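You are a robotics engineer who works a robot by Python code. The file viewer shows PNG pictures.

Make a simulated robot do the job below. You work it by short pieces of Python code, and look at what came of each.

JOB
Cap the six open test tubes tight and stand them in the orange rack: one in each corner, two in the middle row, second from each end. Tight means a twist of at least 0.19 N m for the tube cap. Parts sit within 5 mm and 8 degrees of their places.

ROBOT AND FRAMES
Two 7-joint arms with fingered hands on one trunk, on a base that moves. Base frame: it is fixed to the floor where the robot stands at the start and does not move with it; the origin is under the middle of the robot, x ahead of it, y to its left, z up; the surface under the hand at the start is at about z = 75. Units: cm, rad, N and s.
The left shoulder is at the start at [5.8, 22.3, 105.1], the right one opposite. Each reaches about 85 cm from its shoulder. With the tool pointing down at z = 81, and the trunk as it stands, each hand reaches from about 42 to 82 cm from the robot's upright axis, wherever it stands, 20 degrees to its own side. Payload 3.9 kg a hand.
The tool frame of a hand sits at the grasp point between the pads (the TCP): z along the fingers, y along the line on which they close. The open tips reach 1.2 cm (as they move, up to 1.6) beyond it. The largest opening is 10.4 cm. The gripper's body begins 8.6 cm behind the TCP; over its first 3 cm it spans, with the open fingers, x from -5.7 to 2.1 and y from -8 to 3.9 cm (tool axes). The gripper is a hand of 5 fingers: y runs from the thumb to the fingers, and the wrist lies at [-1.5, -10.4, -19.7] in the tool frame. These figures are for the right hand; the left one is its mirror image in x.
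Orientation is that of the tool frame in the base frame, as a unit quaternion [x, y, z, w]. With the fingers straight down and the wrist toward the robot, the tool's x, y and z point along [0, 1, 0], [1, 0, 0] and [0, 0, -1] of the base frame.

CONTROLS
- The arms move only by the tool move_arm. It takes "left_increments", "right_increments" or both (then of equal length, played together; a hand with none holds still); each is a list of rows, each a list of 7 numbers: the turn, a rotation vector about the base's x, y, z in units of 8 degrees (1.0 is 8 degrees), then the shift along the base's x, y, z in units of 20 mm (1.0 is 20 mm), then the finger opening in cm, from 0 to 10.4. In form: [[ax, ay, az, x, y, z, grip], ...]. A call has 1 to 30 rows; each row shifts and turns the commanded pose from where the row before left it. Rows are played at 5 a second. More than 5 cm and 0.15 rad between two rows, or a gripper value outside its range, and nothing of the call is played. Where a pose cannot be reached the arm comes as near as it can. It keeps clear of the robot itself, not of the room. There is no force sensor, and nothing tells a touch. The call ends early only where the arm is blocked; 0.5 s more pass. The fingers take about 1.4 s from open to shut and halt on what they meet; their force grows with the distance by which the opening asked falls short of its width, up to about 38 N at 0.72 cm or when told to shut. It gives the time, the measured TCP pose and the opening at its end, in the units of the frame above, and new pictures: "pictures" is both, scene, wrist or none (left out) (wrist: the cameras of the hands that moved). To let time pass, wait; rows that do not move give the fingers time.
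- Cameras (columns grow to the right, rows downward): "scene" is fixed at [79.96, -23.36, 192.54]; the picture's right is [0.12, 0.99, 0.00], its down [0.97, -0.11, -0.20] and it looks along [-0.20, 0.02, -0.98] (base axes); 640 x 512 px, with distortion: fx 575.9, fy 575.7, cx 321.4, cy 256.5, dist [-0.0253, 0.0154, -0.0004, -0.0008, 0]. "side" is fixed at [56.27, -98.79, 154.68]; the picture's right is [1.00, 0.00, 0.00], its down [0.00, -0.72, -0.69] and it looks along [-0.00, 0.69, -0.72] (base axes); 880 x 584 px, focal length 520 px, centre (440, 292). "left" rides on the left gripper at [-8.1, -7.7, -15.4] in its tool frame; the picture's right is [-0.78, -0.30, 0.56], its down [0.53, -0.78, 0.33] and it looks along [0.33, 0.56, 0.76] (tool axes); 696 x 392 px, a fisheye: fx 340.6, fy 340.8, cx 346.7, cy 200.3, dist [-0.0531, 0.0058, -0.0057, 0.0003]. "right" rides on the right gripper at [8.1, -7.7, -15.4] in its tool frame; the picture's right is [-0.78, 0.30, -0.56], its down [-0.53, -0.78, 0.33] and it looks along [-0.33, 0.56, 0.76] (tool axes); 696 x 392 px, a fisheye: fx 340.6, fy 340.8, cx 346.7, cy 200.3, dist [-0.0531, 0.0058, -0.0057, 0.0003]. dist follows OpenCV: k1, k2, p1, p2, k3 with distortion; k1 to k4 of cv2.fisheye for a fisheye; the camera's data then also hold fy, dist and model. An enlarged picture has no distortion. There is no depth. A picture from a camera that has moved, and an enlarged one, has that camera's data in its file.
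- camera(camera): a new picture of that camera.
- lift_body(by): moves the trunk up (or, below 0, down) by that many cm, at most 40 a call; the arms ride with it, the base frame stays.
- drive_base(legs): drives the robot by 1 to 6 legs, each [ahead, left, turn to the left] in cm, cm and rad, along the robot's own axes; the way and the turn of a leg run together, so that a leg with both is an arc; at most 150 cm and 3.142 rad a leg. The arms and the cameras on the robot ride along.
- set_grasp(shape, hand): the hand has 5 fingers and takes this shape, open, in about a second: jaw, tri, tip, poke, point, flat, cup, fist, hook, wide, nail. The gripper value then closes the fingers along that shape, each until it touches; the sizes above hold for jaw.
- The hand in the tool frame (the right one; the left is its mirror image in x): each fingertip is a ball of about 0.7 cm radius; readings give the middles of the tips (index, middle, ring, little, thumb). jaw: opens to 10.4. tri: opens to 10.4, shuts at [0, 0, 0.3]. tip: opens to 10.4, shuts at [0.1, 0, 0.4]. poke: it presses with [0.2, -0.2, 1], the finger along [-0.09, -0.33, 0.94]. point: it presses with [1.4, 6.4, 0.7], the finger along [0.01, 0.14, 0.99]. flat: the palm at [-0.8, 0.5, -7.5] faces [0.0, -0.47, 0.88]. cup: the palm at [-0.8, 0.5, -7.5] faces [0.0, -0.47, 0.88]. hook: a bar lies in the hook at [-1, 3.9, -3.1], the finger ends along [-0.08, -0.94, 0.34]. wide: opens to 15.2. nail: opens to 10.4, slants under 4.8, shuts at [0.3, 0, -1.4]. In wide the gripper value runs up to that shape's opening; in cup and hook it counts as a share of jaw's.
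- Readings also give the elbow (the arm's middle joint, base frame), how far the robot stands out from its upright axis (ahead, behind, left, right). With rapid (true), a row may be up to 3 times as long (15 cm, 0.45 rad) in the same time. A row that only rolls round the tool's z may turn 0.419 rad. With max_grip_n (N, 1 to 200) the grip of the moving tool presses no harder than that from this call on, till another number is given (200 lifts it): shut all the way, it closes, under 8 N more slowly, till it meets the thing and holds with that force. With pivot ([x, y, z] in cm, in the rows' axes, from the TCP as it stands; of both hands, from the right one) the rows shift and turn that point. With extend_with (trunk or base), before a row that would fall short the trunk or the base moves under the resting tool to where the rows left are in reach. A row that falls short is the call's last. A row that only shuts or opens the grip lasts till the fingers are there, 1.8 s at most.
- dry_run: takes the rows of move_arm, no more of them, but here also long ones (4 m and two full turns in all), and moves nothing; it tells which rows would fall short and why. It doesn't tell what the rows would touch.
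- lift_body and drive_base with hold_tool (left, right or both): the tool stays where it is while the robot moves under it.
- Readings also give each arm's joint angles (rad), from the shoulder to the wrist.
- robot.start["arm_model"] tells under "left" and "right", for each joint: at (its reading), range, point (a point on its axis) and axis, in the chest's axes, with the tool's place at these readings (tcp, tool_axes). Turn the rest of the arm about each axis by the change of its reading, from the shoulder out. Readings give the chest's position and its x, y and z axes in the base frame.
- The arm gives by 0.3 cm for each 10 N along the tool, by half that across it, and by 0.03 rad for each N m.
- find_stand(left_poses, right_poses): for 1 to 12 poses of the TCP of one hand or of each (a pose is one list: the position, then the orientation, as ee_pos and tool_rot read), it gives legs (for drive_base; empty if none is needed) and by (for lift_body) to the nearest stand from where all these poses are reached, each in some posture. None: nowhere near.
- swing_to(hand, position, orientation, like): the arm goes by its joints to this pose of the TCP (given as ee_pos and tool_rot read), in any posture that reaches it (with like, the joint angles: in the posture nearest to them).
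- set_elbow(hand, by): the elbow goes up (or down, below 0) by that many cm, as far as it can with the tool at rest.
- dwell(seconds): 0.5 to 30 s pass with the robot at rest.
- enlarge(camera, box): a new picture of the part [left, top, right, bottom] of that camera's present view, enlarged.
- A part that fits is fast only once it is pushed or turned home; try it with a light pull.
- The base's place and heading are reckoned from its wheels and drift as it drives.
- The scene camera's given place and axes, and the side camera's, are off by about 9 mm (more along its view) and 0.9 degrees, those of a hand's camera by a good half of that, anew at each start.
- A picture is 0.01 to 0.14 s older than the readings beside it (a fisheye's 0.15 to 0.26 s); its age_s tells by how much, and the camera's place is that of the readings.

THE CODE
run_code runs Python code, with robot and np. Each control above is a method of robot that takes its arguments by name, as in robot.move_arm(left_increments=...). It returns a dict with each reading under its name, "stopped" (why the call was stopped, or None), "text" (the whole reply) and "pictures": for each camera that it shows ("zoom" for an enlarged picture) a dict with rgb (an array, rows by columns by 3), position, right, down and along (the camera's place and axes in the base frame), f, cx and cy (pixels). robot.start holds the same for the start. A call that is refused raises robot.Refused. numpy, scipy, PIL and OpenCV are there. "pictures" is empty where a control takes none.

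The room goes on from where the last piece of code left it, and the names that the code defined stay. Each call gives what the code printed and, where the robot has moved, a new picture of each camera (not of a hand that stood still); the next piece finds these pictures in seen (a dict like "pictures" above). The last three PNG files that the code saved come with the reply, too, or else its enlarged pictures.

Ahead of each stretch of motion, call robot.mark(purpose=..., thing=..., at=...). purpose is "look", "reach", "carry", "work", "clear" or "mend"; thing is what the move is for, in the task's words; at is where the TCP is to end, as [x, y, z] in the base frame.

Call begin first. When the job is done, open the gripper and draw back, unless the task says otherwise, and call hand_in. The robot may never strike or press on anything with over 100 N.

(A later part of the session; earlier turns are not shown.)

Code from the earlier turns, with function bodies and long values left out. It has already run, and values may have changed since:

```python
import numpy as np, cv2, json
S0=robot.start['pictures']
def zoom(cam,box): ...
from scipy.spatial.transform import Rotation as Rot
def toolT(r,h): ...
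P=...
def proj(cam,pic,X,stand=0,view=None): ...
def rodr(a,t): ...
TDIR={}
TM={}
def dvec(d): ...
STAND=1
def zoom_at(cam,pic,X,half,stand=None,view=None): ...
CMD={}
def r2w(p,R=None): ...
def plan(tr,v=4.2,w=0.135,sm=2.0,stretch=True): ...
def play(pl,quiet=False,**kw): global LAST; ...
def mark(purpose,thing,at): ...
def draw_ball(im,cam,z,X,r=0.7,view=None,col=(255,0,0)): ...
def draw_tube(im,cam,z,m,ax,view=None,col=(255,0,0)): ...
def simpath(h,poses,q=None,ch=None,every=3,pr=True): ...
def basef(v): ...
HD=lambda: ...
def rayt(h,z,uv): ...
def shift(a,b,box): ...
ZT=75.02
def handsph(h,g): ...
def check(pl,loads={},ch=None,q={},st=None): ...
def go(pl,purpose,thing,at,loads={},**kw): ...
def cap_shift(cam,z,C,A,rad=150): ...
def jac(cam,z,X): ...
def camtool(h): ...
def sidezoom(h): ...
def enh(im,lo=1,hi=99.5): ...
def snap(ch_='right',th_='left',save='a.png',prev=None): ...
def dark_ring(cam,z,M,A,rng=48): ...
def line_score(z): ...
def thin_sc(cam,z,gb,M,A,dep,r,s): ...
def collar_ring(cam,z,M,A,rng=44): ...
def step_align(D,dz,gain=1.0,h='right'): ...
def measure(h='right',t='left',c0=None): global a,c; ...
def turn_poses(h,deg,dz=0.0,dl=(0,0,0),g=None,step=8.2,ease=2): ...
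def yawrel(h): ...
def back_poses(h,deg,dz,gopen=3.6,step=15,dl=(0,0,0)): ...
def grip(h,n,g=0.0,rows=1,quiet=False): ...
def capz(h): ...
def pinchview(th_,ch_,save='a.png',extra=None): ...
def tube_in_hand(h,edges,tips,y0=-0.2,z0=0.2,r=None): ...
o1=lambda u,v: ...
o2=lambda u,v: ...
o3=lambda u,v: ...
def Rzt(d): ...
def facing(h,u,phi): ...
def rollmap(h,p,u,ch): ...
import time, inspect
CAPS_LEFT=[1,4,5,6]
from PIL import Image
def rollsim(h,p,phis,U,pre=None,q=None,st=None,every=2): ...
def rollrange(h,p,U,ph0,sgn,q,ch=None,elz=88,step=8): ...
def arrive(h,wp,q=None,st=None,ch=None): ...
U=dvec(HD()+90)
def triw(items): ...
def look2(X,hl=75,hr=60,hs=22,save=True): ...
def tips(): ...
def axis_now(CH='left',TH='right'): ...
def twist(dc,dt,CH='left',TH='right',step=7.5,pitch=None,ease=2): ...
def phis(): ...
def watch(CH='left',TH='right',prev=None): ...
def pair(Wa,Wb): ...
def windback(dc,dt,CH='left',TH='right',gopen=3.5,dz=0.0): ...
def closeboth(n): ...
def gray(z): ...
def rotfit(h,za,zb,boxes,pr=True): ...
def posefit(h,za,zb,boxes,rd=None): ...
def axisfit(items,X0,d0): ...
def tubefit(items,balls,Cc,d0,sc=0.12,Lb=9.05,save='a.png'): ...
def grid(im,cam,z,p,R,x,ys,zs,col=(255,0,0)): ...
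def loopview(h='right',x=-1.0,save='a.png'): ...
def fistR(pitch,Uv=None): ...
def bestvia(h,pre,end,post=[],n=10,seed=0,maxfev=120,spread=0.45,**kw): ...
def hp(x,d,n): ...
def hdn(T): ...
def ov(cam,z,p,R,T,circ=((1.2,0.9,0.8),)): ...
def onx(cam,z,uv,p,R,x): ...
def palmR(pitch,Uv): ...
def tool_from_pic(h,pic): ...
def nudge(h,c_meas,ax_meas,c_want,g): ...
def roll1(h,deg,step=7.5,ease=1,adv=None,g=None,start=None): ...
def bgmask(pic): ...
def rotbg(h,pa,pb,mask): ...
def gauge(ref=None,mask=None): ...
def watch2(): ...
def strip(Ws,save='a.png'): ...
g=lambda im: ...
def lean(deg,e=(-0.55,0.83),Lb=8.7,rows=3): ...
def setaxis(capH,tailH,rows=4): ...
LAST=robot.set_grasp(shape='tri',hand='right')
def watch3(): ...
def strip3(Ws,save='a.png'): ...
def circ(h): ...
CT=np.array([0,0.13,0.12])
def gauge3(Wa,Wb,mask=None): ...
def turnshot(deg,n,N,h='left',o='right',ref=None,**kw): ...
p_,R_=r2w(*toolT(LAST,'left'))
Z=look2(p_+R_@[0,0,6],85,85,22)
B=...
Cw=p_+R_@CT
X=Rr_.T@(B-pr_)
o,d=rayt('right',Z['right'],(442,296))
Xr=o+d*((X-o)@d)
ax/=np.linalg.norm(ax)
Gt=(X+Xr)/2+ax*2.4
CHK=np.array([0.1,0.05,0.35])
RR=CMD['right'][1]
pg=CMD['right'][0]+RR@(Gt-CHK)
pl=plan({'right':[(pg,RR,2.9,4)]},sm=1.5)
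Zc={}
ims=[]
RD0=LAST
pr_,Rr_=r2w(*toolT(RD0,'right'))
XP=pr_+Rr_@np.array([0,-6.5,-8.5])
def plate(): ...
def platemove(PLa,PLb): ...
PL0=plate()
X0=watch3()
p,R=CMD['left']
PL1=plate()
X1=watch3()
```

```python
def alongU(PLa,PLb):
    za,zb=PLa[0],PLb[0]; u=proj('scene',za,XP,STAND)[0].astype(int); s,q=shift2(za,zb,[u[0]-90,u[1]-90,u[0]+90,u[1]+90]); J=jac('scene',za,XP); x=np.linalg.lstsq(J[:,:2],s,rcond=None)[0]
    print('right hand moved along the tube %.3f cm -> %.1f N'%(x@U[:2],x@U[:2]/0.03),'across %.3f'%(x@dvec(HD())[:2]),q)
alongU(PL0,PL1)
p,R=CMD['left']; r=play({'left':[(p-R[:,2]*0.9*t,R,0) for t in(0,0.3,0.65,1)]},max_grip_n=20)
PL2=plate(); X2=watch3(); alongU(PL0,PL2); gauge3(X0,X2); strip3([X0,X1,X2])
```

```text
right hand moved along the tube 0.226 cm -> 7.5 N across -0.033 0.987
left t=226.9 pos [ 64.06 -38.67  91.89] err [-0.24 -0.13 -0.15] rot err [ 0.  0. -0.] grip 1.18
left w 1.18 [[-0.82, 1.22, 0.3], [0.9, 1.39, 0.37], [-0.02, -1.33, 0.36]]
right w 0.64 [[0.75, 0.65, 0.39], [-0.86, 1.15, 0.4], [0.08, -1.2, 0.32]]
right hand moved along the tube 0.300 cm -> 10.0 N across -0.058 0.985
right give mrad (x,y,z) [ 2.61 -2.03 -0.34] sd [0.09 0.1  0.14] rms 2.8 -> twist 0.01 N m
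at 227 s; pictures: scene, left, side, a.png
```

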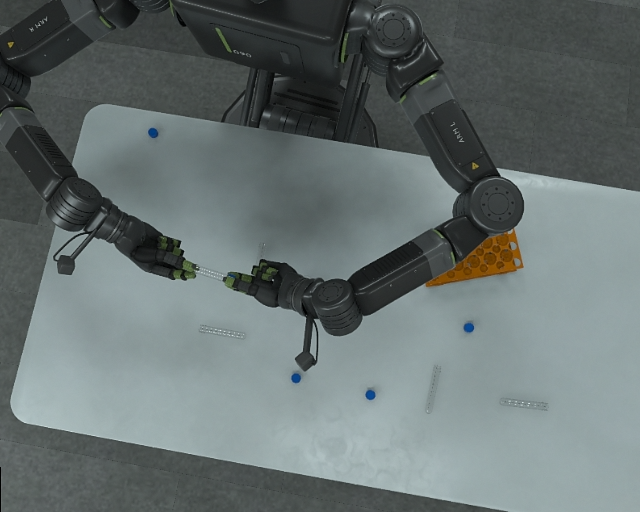

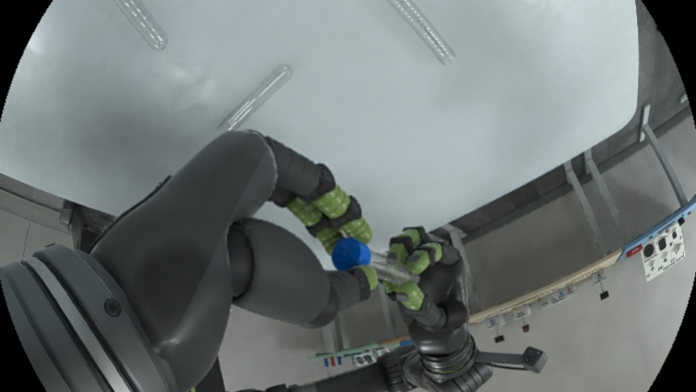

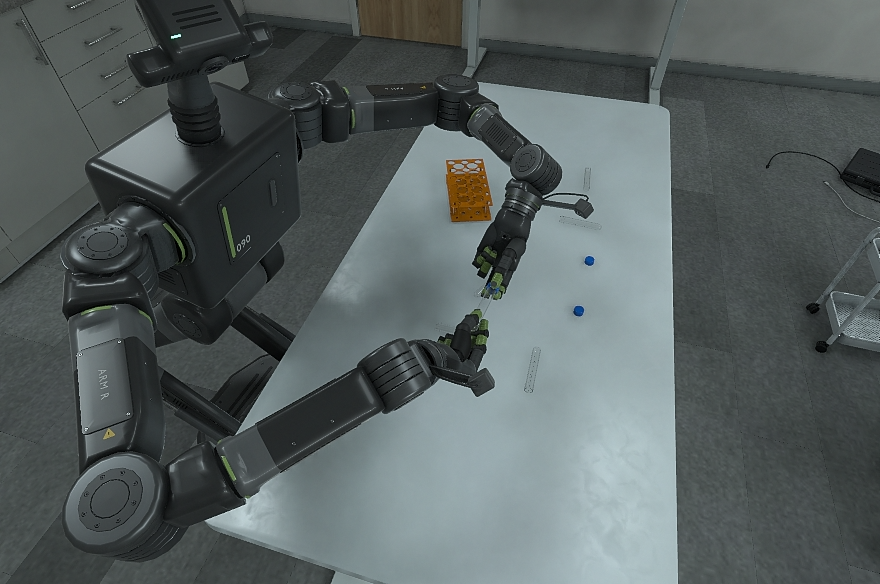

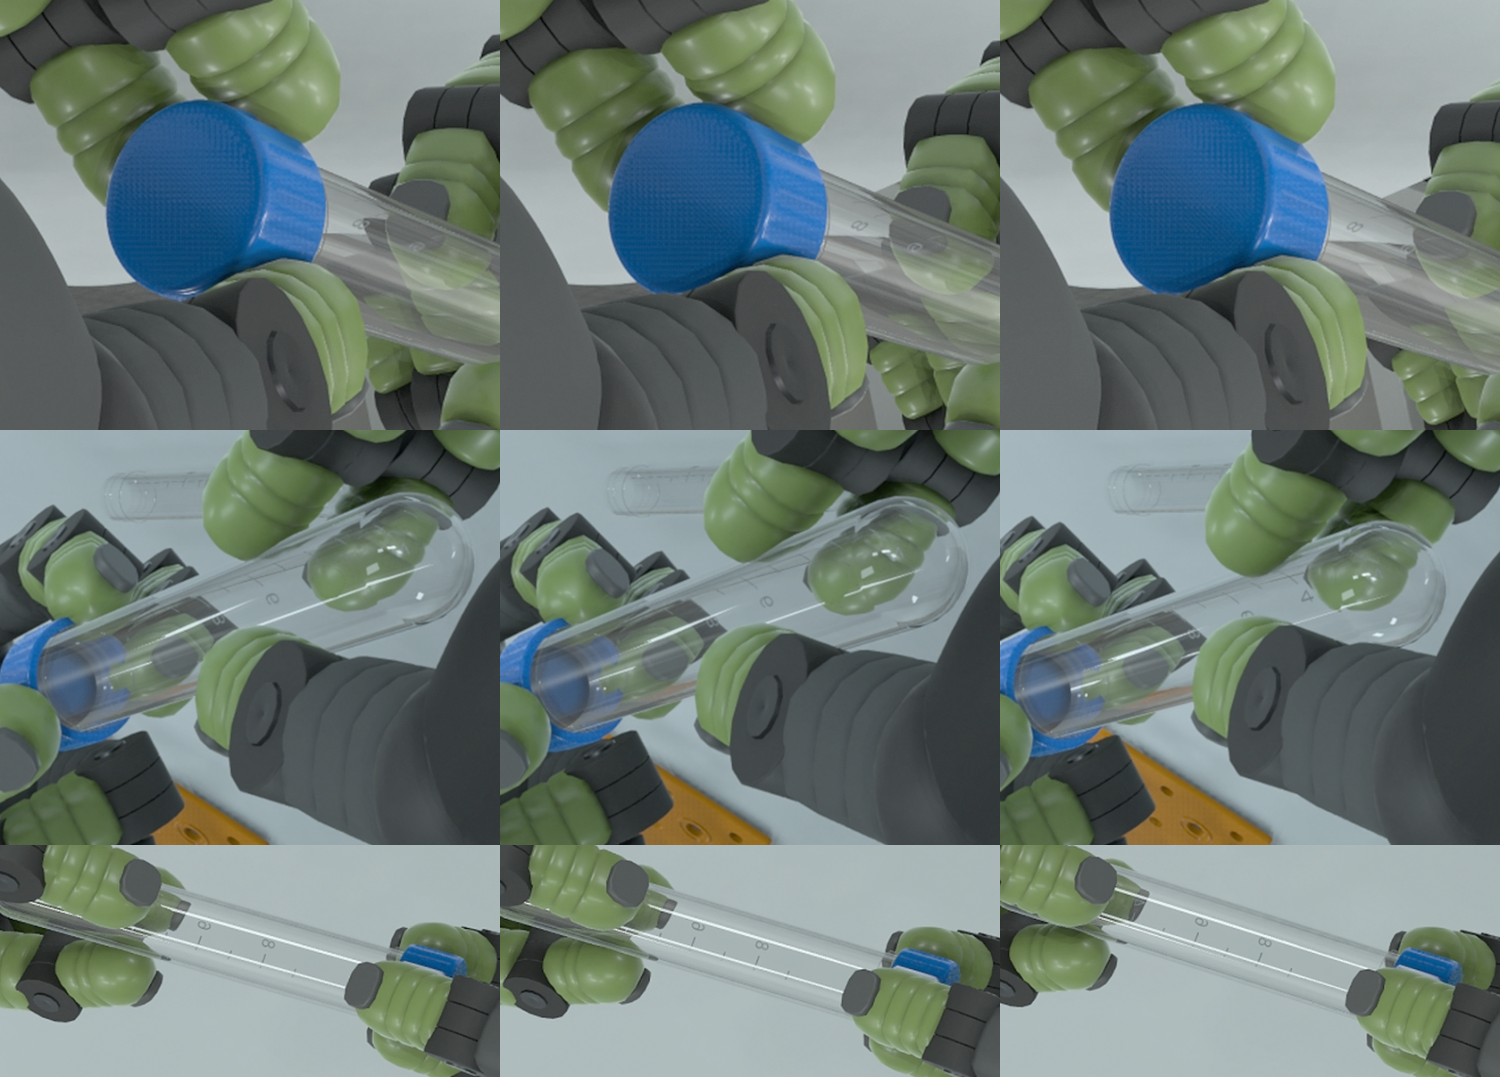

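```python
ZUP=np.array([0,0,1.]); LB=8.75; TRR=0.76
def site(xy,inc,Uv=None):
    Uv=U if Uv is None else Uv; a=Uv*np.cos(np.radians(inc))+ZUP*np.sin(np.radians(inc)); tail=np.r_[xy[:2],ZT+TRR]; return tail,a
def Lpose(tail,a,phi,lift=0): R=facing('left',a,phi); return tail+a*LB+ZUP*lift-R@CT,R
def Rpose(tail,a,s,zt,pitch=0):
    y=np.cross(a,ZUP); y/=np.linalg.norm(y); R=np.c_[a,y,np.cross(a,y)]; R=rodr(a,-np.radians(pitch))@R; return tail+a*s-R@[0,0,zt],R
for inc in(22,25,28):
    tail,a=site(basef([48,-12,0]),inc); o=[]
    for ph in range(-150,-10,15):
        p,R=Lpose(tail,a,ph); S=handsph('left',1.3); o.append((ph,round(float(((p+S[:,:3]@R.T)[:,2]-S[:,3]-ZT).min()),1)))
    p,R=Rpose(tail,a,1.5,1.2); S=handsph('right',0.3); print(inc,o,'right',round(float(((p+S[:,:3]@R.T)[:,2]-S[:,3]-ZT).min()),1))
print(tail,R)
for xy in([48,-12],[52,-10],[45,-8]):
    tail,a=site(basef(xy+[0]),25); print(xy,tail)
    pl=plan({'left':[Lpose(tail,a,-120,0.4)+(0,),Lpose(tail,a,-55,0.4)+(0,)],'right':[(CMD['right'][0]-U*7,None,3.6),Rpose(tail,a,1.5,5)+(0.3,),Rpose(tail,a,1.5,1.2)+(0.3,)]},sm=2)
    check(pl)
```

```text
22 [(-150, 1.8), (-135, 1.4), (-120, 1.2), (-105, 1.1), (-90, 0.7), (-75, 0.6), (-60, 0.8), (-45, 1.2), (-30, 0.8), (-15, 0.6)] right 1.0
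25 [(-150, 2.3), (-135, 2.0), (-120, 1.9), (-105, 1.7), (-90, 1.4), (-75, 1.3), (-60, 1.5), (-45, 1.9), (-30, 1.6), (-15, 1.3)] right 1.0
28 [(-150, 2.8), (-135, 2.6), (-120, 2.5), (-105, 2.4), (-90, 2.1), (-75, 2.0), (-60, 2.1), (-45, 2.5), (-30, 2.3), (-15, 2.1)] right 1.0
[ 53.81 -53.53  75.78] [[ 0.34  0.92  0.18]
 [ 0.82 -0.38  0.43]
 [ 0.47  0.   -0.88]]
[48, -12] [ 53.81 -53.53  75.78]
left: arm-table 15.8 hand-table 1.7 rack 14.6(row 0) joint margin 0.20(j7) maxdq 0.13 ikerr 0.000 end q [ 1.7   0.61 -1.85  1.99  1.01 -0.73  2.81] elbow [ 61.  -1. 103.]
right: arm-table 15.2 hand-table 1.0 rack 44.6(row 0) joint margin 0.33(j4) maxdq 0.13 ikerr 0.000 end q [ 1.39  0.96 -1.53  2.16  0.68 -0.93  1.58] elbow [ 19. -78.  98.]
left-right clearance [5.8 6.2 7.1 7.6 7.6 7.  6.7 6.5 6.4 6.4 6.3 6.  5.7 5.6 5.6 5.6 5.4 5.1 4.8]
[52, -10] [ 58.27 -53.2   75.78]
left: arm-table 15.8 hand-table 1.7 rack 14.6(row 0) joint margin 0.34(j7) maxdq 0.11 ikerr 0.000 end q [ 1.68  0.63 -1.81  1.86  1.18 -0.69  2.57] elbow [ 60.  -0. 103.]
right: arm-table 15.2 hand-table 1.0 rack 44.6(row 0) joint margin 0.48(j4) maxdq 0.13 ikerr 0.000 end q [ 1.44  0.85 -1.55  2.01  0.74 -0.91  1.54] elbow [ 23. -77.  98.]
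left-right clearance [5.8 6.3 7.4 8.4 8.6 8.  7.7 7.4 7.2 6.9 6.6 6.3 6.  5.8 5.7 5.7 5.4 5.1 4.8]
[45, -8] [ 52.56 -48.69  75.78]
left: arm-table 15.8 hand-table 1.7 rack 14.6(row 0) joint margin 0.18(j7) maxdq 0.12 ikerr 0.000 end q [ 1.66  0.77 -1.82  2.14  0.96 -0.76  2.78] elbow [ 59.   4. 102.]
right: arm-table 15.2 hand-table 1.0 rack 44.5(row 18) joint margin 0.24(j4) maxdq 0.14 ikerr 0.000 end q [ 1.41  0.86 -1.6   2.25  0.57 -1.06  1.75] elbow [ 22. -77.  98.]
left-right clearance [5.8 6.4 7.7 9.1 9.8 9.7 9.7 9.5 9.2 8.7 8.1 7.4 6.9 6.5 6.3 6.  5.5 5.1 4.8]
at 227 s; pictures: none, as the robot has not moved
```

```python
TUBES_LEFT=['A','B','C','E','F']
def itemdist(Bs,skip=()):
    pts=[]
    for k in TUBES_LEFT:
        if k in skip: continue
        m=np.array(TM[k],float); m=np.r_[m[:2],ZT+0.78]; pts+=[np.r_[m-dvec(TDIR[k])*s,0.8] for s in np.linspace(0,9,10)]
    for k in CAPS_LEFT:
        if k not in skip: pts.append(np.r_[P['cap%d'%k],ZT+0.4,1.1])
    pts=np.array(pts)
    for h in Bs:
        dd=[(np.linalg.norm(np.vstack(x)[:,None,:3]-pts[None,:,:3],axis=2)-np.vstack(x)[:,None,3]-pts[None,:,3]).min() for x in Bs[h]]; print(h,'to loose parts %.1f (row %d)'%(min(dd),np.argmin(dd)))
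tail,aT=site(basef([52,-11.5,0]),25); print(tail)
pL,RL=Lpose(tail,aT,-125,0.5); pR,RR=Rpose(tail,aT,1.5,4.6); p0,R0=CMD['right']
pl=plan({'left':[(None,None,0,6),(pL+ZUP*4+U*2,RL,0),(pL,RL,0,3)],'right':[(None,None,3.4,1.5),(p0-U*7,None,3.4),(pR-U*7+ZUP*5,Rot.from_rotvec(Rot.from_matrix(RR@R0.T).as_rotvec()*0.6).as_matrix()@R0,1.5),(pR-U*1.5+ZUP*1.5,RR,0.3),(pR,RR,0.3,2)]},sm=2,stretch=False)
Bs=check(pl,loads={'left':(CT,CT+[0,0,8.8])}); itemdist(Bs)
pl2={'left':[Lpose(tail,aT,ph)+(0,) for ph in range(-125,-40,8)]}; itemdist(check(pl2,q={'left':simpath('left',pl['left'],pr=False)[-1][0]}))
```

```text
[ 57.7  -54.59  75.78]
left: arm-table 17.5 hand-table 0.2 rack 14.6(row 0) joint margin 0.26(j7) maxdq 0.12 ikerr 0.000 end q [ 1.63  0.4  -1.65  1.3   2.17 -1.26  2.73] elbow [ 61.  -8. 101.]
right: arm-table 17.0 hand-table 4.1 rack 44.6(row 2) joint margin 0.46(j4) maxdq 0.14 ikerr 0.000 end q [ 1.42  0.94 -1.43  2.05  0.86 -0.94  1.41] elbow [ 20. -78.  99.]
left-right clearance [-0.5 -0.5 -0.4  0.2  0.9  3.5  5.3  6.   6.3  6.2  6.5  7.3  8.2  8.3  7.7  6.8  5.8  4.8  3.8  2.9  2.3  2.2]
left to loose parts 3.8 (row 16)
right to loose parts 12.8 (row 21)
left: arm-table 14.2 hand-table 1.3 rack 15.5(row 10) joint margin 0.28(j7) maxdq 0.18 ikerr 0.000 end q [ 1.66  0.61 -1.84  1.88  0.93 -0.63  2.65] elbow [ 60.  -1. 102.]
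left-right clearance [3.2 2.6 2.2 2.  1.7 1.6 1.7 2.  2.5 3.  3.7]
left to loose parts 1.6 (row 10)
right to loose parts 14.4 (row 0)
at 227 s; pictures: none, as the robot has not moved
```

```python
r=go(pl,'carry','tube',pL,max_grip_n=16); tips()
Z=look2(tail+aT*2+[0,0,0.5],85,85,20)
```

```text
rows 21 | every row is in reach
left t=232.3 pos [ 60.85 -47.18  79.97] err [ 0.03  0.05 -0.16] rot err [0.   0.01 0.  ] grip 1.38
right t=232.3 pos [ 57.35 -55.3   80.59] err [-0.13 -0.17  0.01] rot err [ 0.01 -0.   -0.  ] grip 0.48
left w 1.38 [[-0.85, 1.1, 0.28], [0.94, 1.36, 0.27], [0.03, -1.36, 0.27]]
right w 0.48 [[0.88, 0.95, 0.44], [-0.92, 0.77, 0.29], [0.01, -0.89, 0.16]]
at 232 s; pictures: scene, right, left, side, a.png, b.png
```

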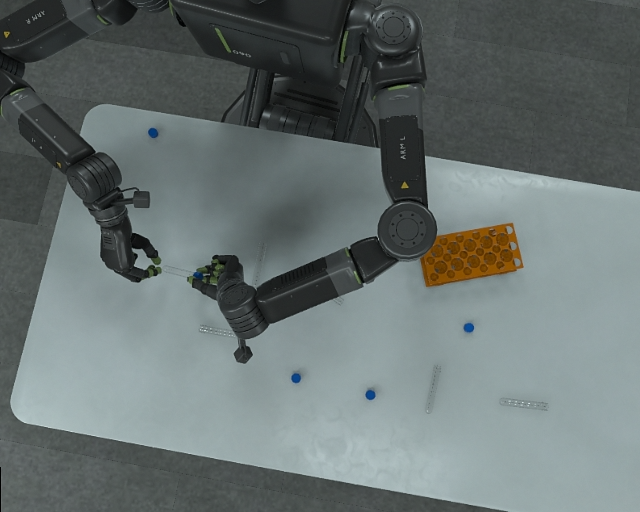

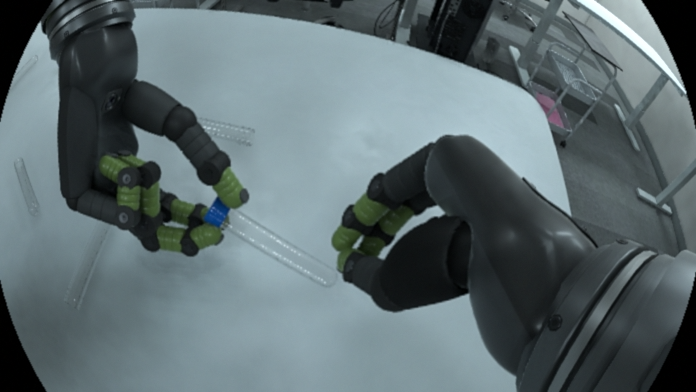

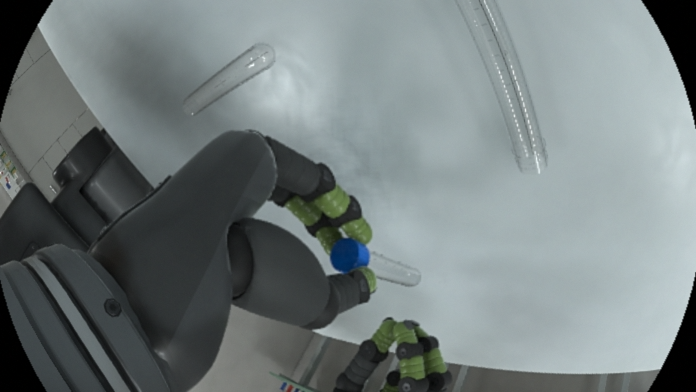

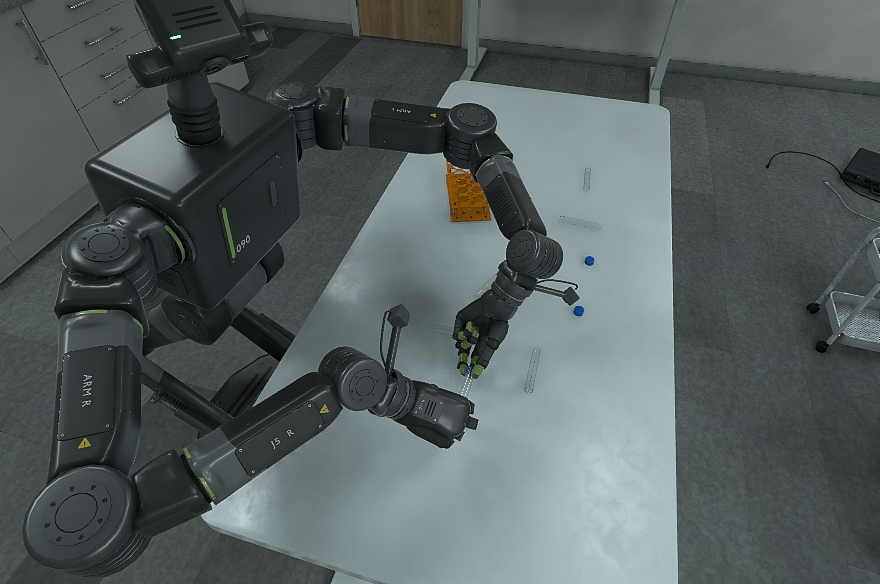

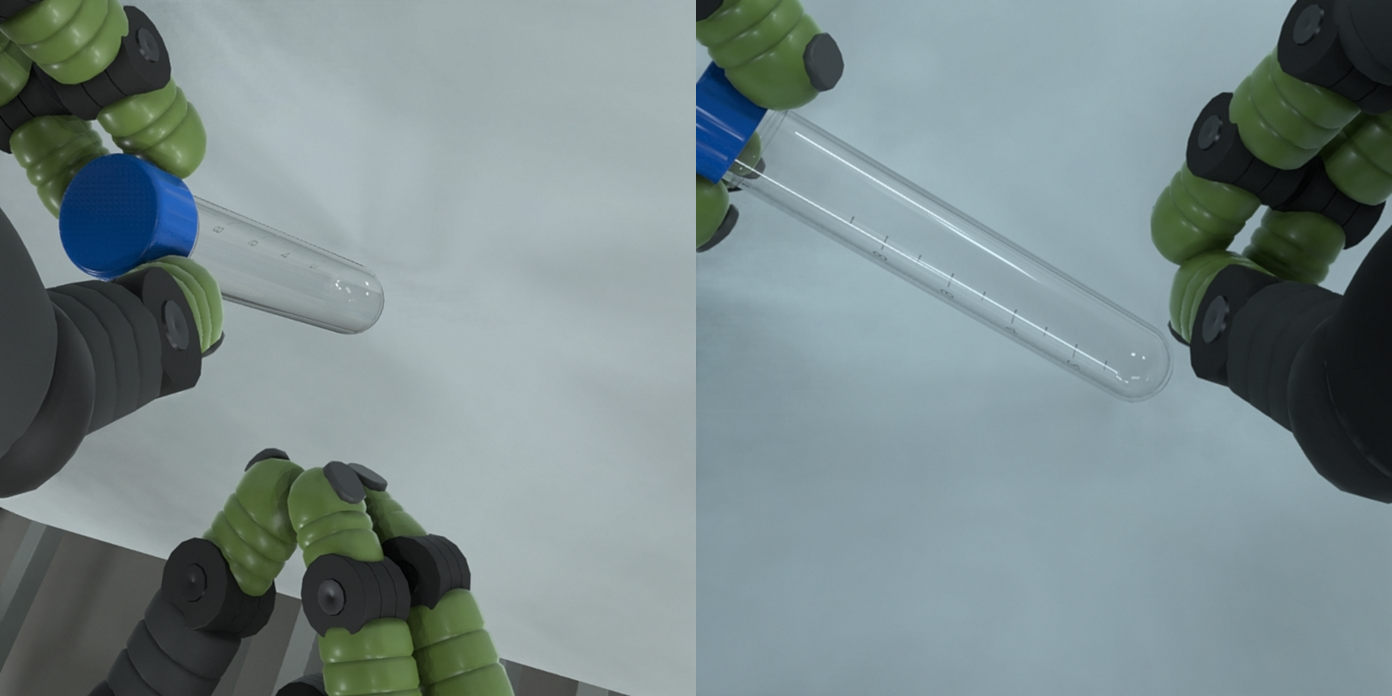

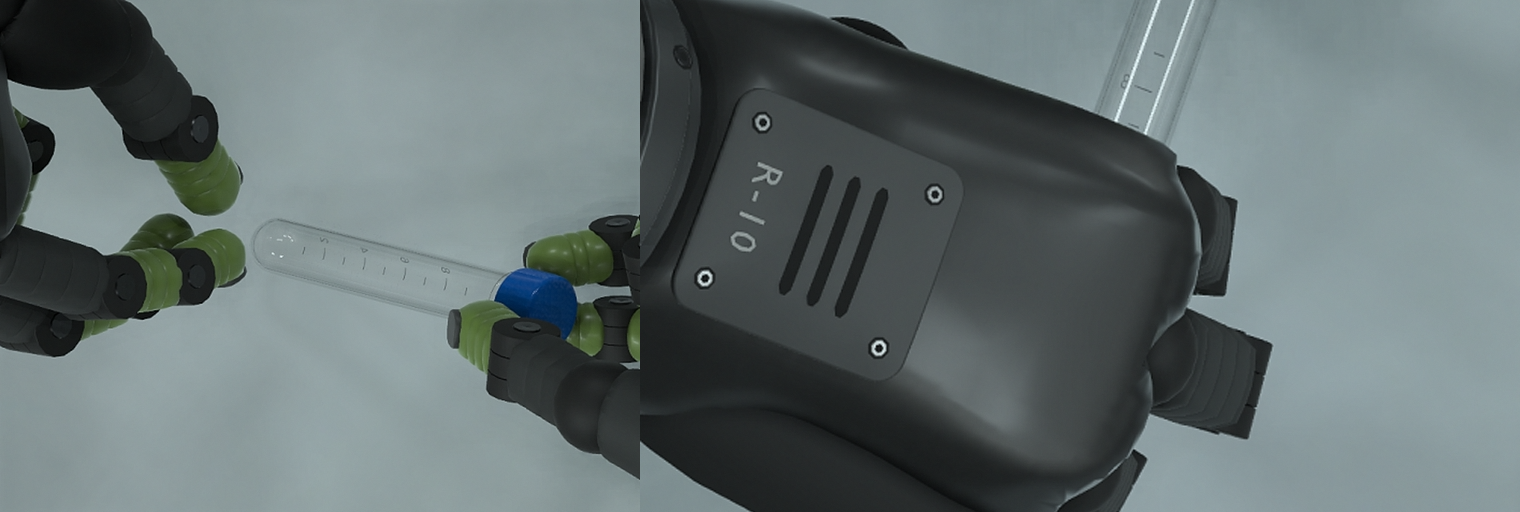

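```python
B=triw([('left',Z['left'],(351,301)),('right',Z['right'],(439,364)),('scene',Z['scene'],(280,246))])
p_,R_=r2w(*toolT(LAST,'left')); pr_,Rr_=r2w(*toolT(LAST,'right')); Cw=p_+R_@CT
print('in left',R_.T@(B-p_),'in right',Rr_.T@(B-pr_),'height',B[2]-ZT); ax=(Cw-B)/np.linalg.norm(Cw-B); print(ax,aT)
o,d=rayt('right',Z['right'],(439,364)); X=Rr_.T@(B-pr_); print(o+d*((X-o)@d))
dz=ZT+TRR-B[2]; Bt=B+[0,0,dz]
pL2=CMD['left'][0]+[0,0,dz]; G=Bt+ax*1.55; pR2=CMD['right'][0]+(G-(pr_+Rr_@[0,0,1.62]))
pl=plan({'left':[(pL2,None,0,3)],'right':[(pR2-RR[:,2]*1.0,None,0.3,3),(pR2,None,0.3,2)]},sm=1.5,stretch=False)
mark('reach','tube',pR2); r=play(pl,max_grip_n=20); tips()
def watch4():
    p_,R_=r2w(*toolT(LAST,'left'))
    o={'c':zoom('left',[316,205,456,345]),'t':zoom('right',[265,195,395,325]),'scene':zoom_at('scene',S0['scene'],G+ax*3,26),'L':robot.camera(camera='left')['pictures']['left'],'R':robot.camera(camera='right')['pictures']['right'],'rd':LAST}
    tips(); return o
def strip4(Ws,save='a.png'):
    g=lambda im:np.clip((im/255.)**0.8*255,0,255).astype(np.uint8); w=1560//max(2,len(Ws))
    rs=lambda im:cv2.resize(g(im),(w,int(round(im.shape[0]*w/im.shape[1]))),interpolation=cv2.INTER_AREA)
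    Image.fromarray(np.vstack([np.hstack([rs(W['c']['rgb'][90:520,0:696]) for W in Ws]),np.hstack([rs(W['t']['rgb'][60:560,0:696]) for W in Ws]),np.hstack([rs(W['scene']['rgb'][110:400,20:620]) for W in Ws])])).save(save)
A0=watch4(); strip4([A0])
```

```text
tri [ 57.79 -54.25  76.09] resid [0.06, 0.01, 0.06]
in left [0.2  0.4  8.74] in right [-1.02 -0.24  4.5 ] height 1.0661961466620227
[0.37 0.82 0.43] [0.35 0.84 0.42]
[-1.12 -0.24  4.46]
left t=234.8 pos [ 60.81 -47.15  79.6 ] err [-0.01  0.08 -0.22] rot err [0.   0.01 0.  ] grip 1.26
right t=234.8 pos [ 57.85 -53.53  77.8 ] err [-0.11 -0.05 -0.11] rot err [ 0.01 -0.   -0.  ] grip 0.30
left w 1.26 [[-0.75, 1.21, 0.42], [0.94, 1.36, 0.27], [-0.03, -1.2, 0.36]]
right w 0.30 [[0.88, 0.95, 0.44], [-0.9, 0.89, 0.37], [0.06, -0.9, 0.28]]
left w 1.26 [[-0.75, 1.21, 0.42], [0.94, 1.36, 0.27], [-0.03, -1.2, 0.36]]
right w 0.30 [[0.88, 0.95, 0.44], [-0.9, 0.89, 0.37], [0.06, -0.9, 0.28]]
at 235 s; pictures: scene, right, side, a.png
```

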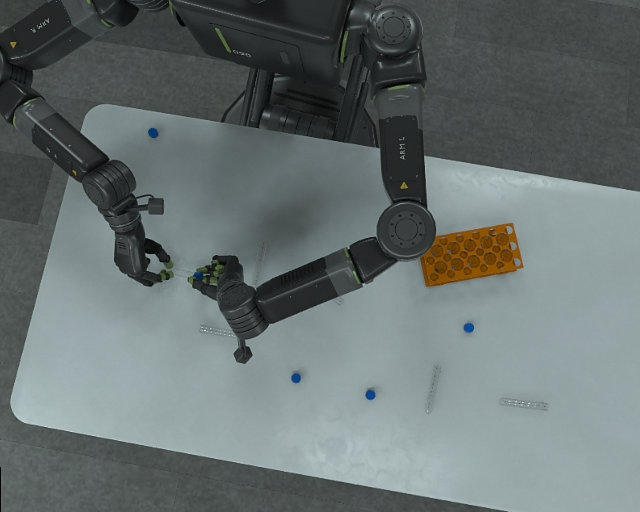

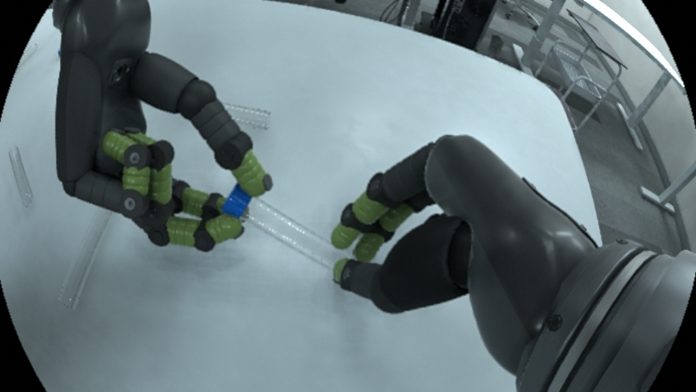

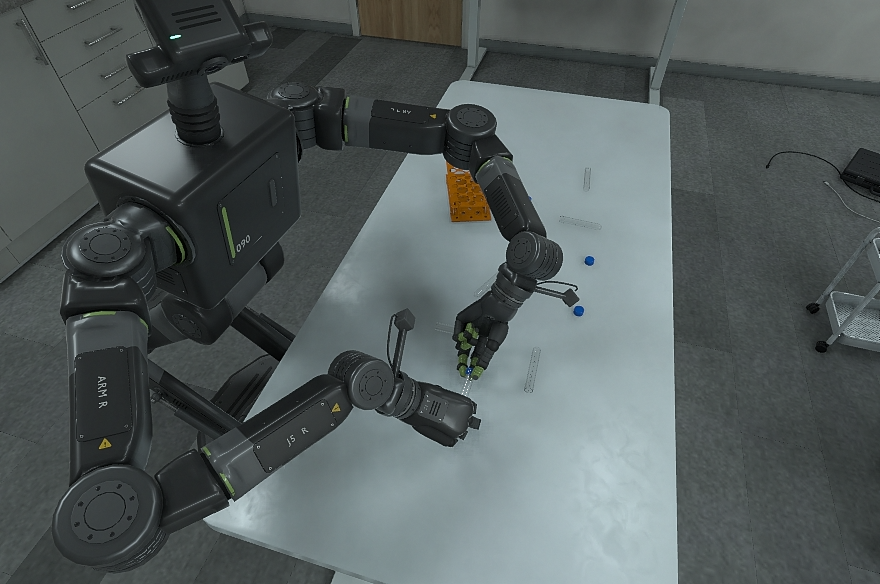

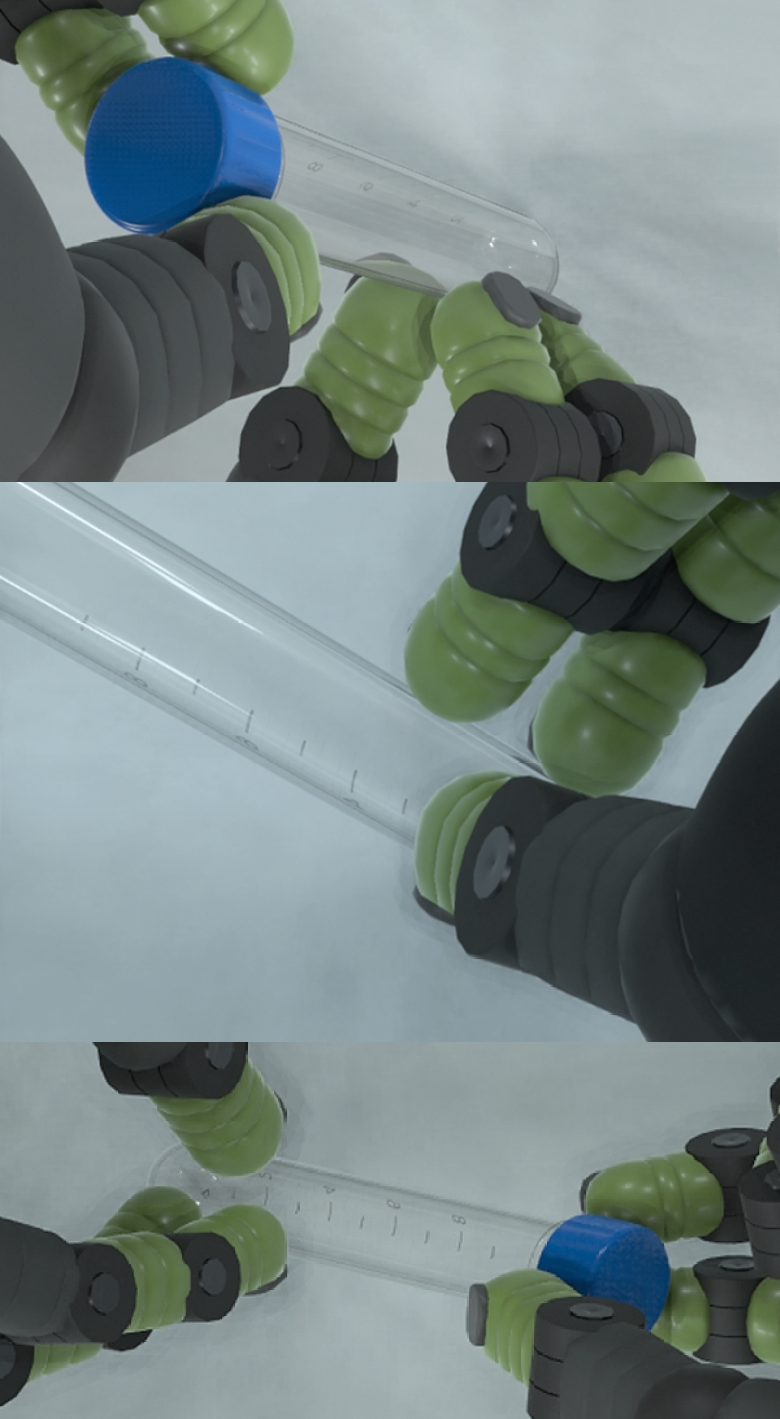

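```python
def errtool(h):
    p,R=toolT(LAST,h); return R.T@(p-CMD[h][0])
E0=errtool('right'); p,R=CMD['right']; pP=p+R@[-0.12,0,1.1]
mark('work','tube',pP); r=play(plan({'right':[(pP,None,0.3,4)]},sm=1.5),max_grip_n=200)
print('held back',errtool('right')-E0,'-> N %.0f'%(-(errtool('right')-E0)[2]/0.03)); A1=watch4(); strip4([A0,A1])
```

```text
right t=236.5 pos [ 58.08 -53.5   77.42] err [-0.01 -0.35  0.56] rot err [ 0.   -0.01 -0.01] grip 0.47
held back [ 0.07  0.21 -0.71] -> N 24
left w 1.20 [[-1.0, 1.19, 0.28], [0.79, 1.39, 0.25], [-0.03, -1.2, 0.36]]
right w 0.47 [[0.88, 0.95, 0.44], [-0.74, 0.94, 0.45], [-0.09, -1.24, 0.3]]
at 237 s; pictures: scene, right, side, a.png
```

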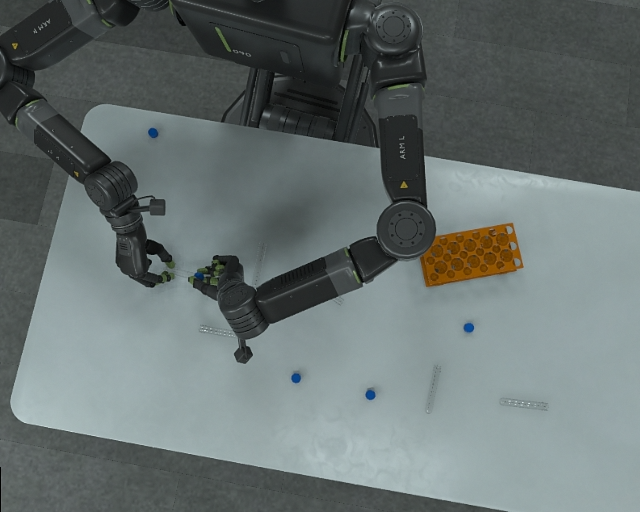

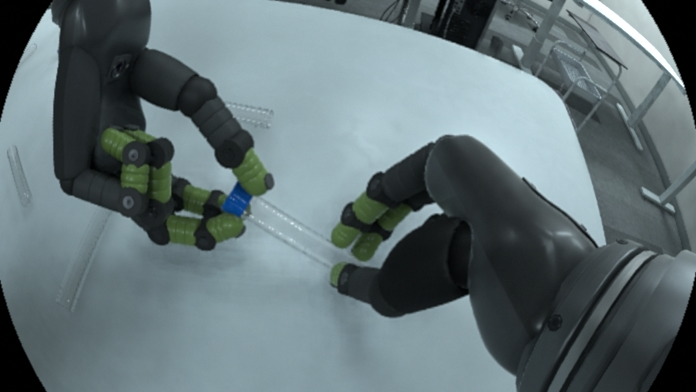

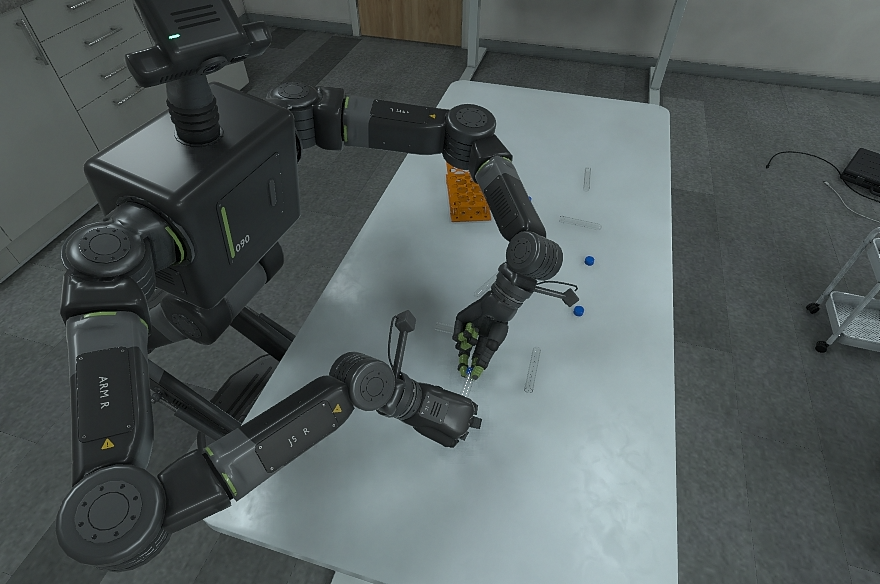

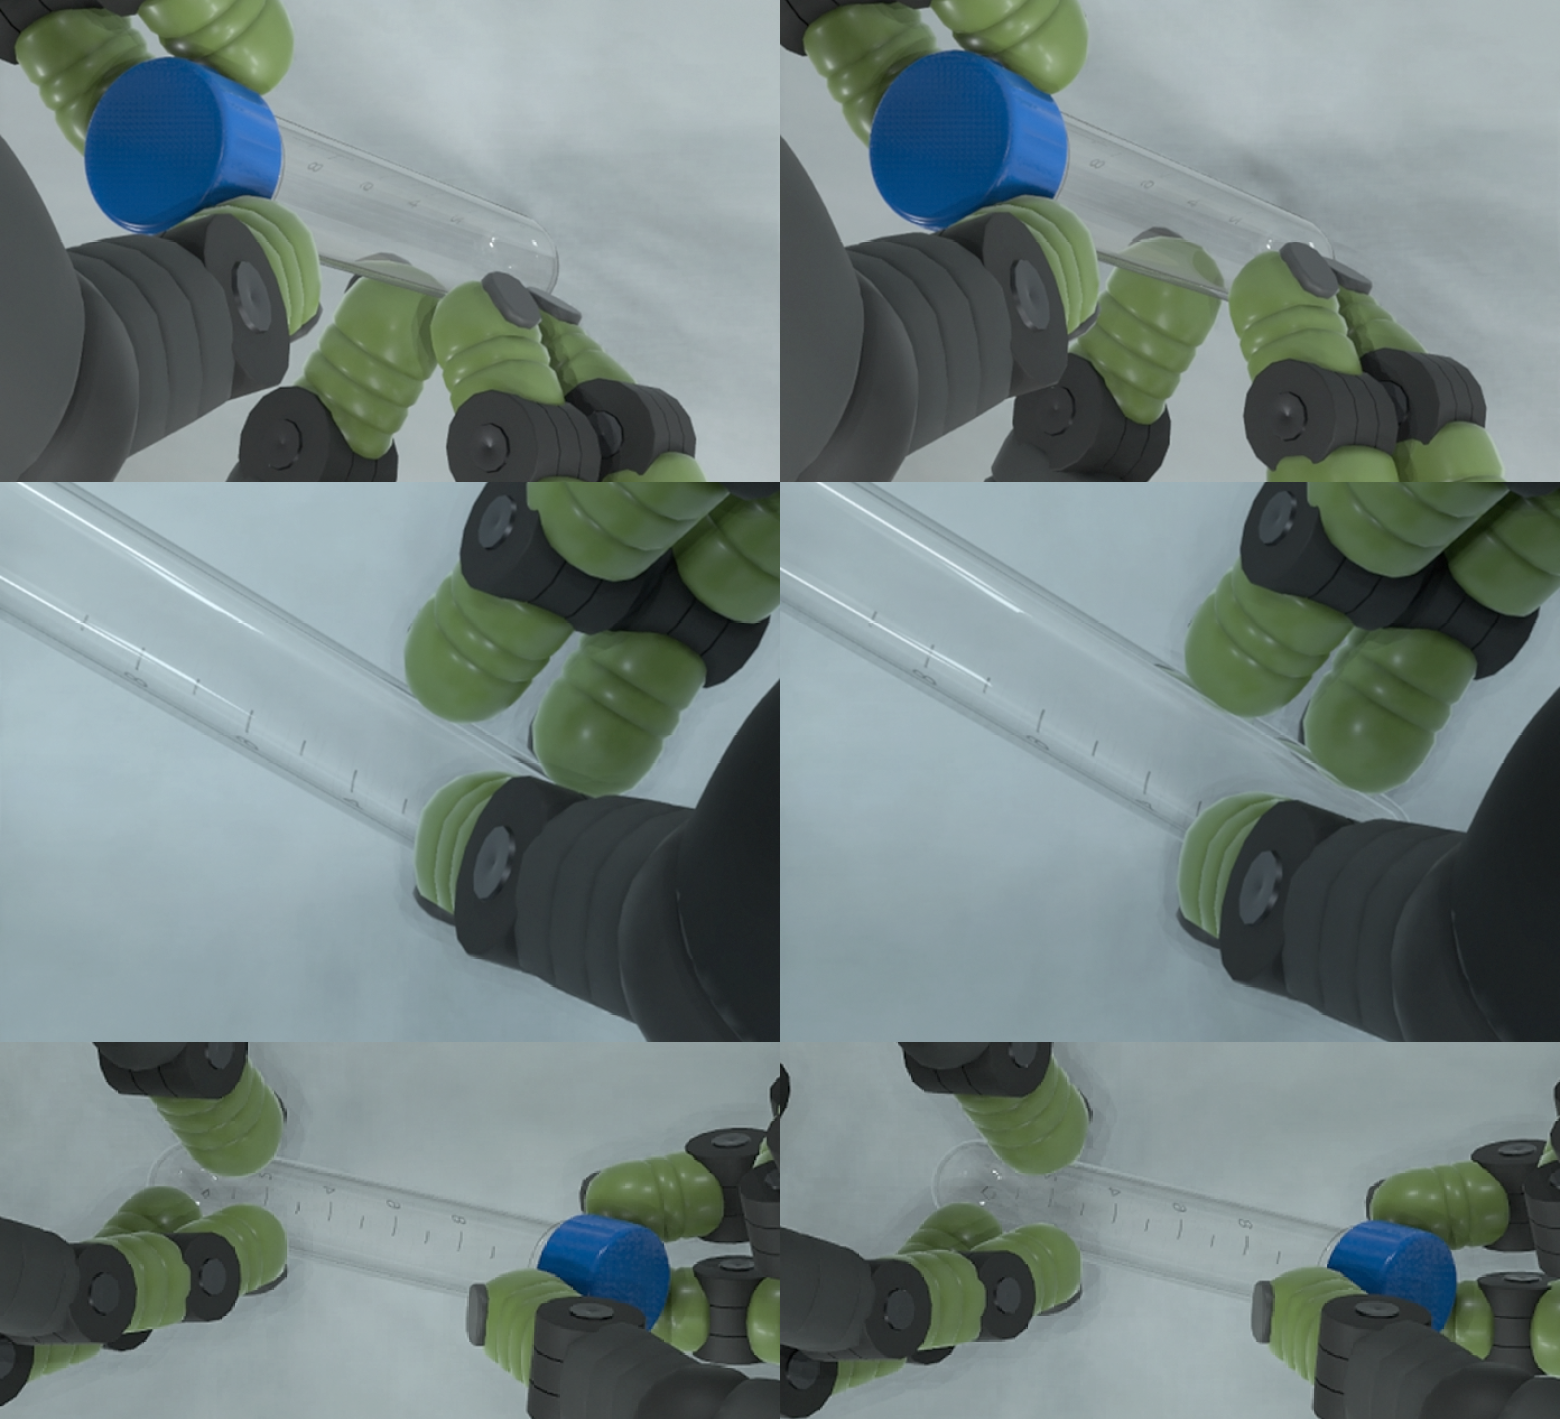

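```python
import inspect
W0=watch4(); strip4([W0,W0])
Z=look2(G+ax*3,save=False)
Image.fromarray(np.hstack([Z['scene']['rgb'],Z['side']['rgb'][36:548]])).save('b.png')
print(errtool('right'),errtool('left'),E0, LAST['left_grip_width'],LAST['right_grip_width'],phis())
print(CMD['right'],CMD['left'],tail,aT,ax,G,B)
print(LAST['text'])
```

```text
left w 1.20 [[-1.0, 1.19, 0.28], [0.79, 1.39, 0.25], [-0.03, -1.2, 0.36]]
right w 0.47 [[0.88, 0.95, 0.44], [-0.74, 0.94, 0.45], [-0.09, -1.24, 0.3]]
[-0.05  0.13 -0.64] [-0.08  0.19 -0.12] [-0.12 -0.08  0.06] 1.2 0.47 [-122, 0]
(array([ 58.09, -53.15,  76.86]), array([[ 0.35,  0.92,  0.16],
       [ 0.84, -0.38,  0.39],
       [ 0.42,  0.  , -0.91]])) (array([ 60.82, -47.23,  79.82]), array([[-0.85, -0.4 , -0.35],
       [ 0.09,  0.54, -0.84],
       [ 0.52, -0.74, -0.42]])) [ 57.7  -54.59  75.78] [0.35 0.84 0.42] [0.37 0.82 0.43] [ 58.36 -52.98  76.45] [ 57.79 -54.25  76.09]
time: 236.5
left_ee_pos: [60.85, -47.03, 79.69]
left_tool_rot: [-0.096, 0.838, -0.471, -0.259]
left_grip_width: 1.2
left_shape: tri
left_fingertips: [[-1.0, 1.19, 0.28], [0.79, 1.39, 0.25], [2.49, -0.36, -6.58], [3.7, -0.62, -7.02], [-0.03, -1.2, 0.36]]
left_joint angles: [1.623, 0.407, -1.66, 1.304, 2.176, -1.248, 2.726]
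left_elbow: [60.73, -7.67, 101.39]
right_ee_pos: [58.08, -53.5, 77.42]
right_tool_rot: [0.812, 0.54, 0.184, -0.119]
right_grip_width: 0.47
right_shape: tri
right_fingertips: [[0.88, 0.95, 0.44], [-0.74, 0.94, 0.45], [-2.49, -0.73, -5.6], [-3.61, -0.82, -6.26], [-0.09, -1.24, 0.3]]
right_joint angles: [1.365, 0.873, -1.468, 2.018, 0.735, -0.92, 1.496]
right_elbow: [21.04, -77.46, 97.07]
right joints allow a turn about the tool's z of: [2.094, -0.524]
trunk travel left (down, up): [-17.5, 21.6]
robot x, y, heading: [14.01, -24.14, -0.391]
stands out: [62.6, 42.4, 40.4, 52.8]
chest position: [15.93, -25.31, 105.76]
chest axes: [[0.9099, -0.3797, -0.1671], [0.3852, 0.9228, 0.0008], [0.1539, -0.0651, 0.9859]]
at 237 s; pictures: a.png, b.png
```

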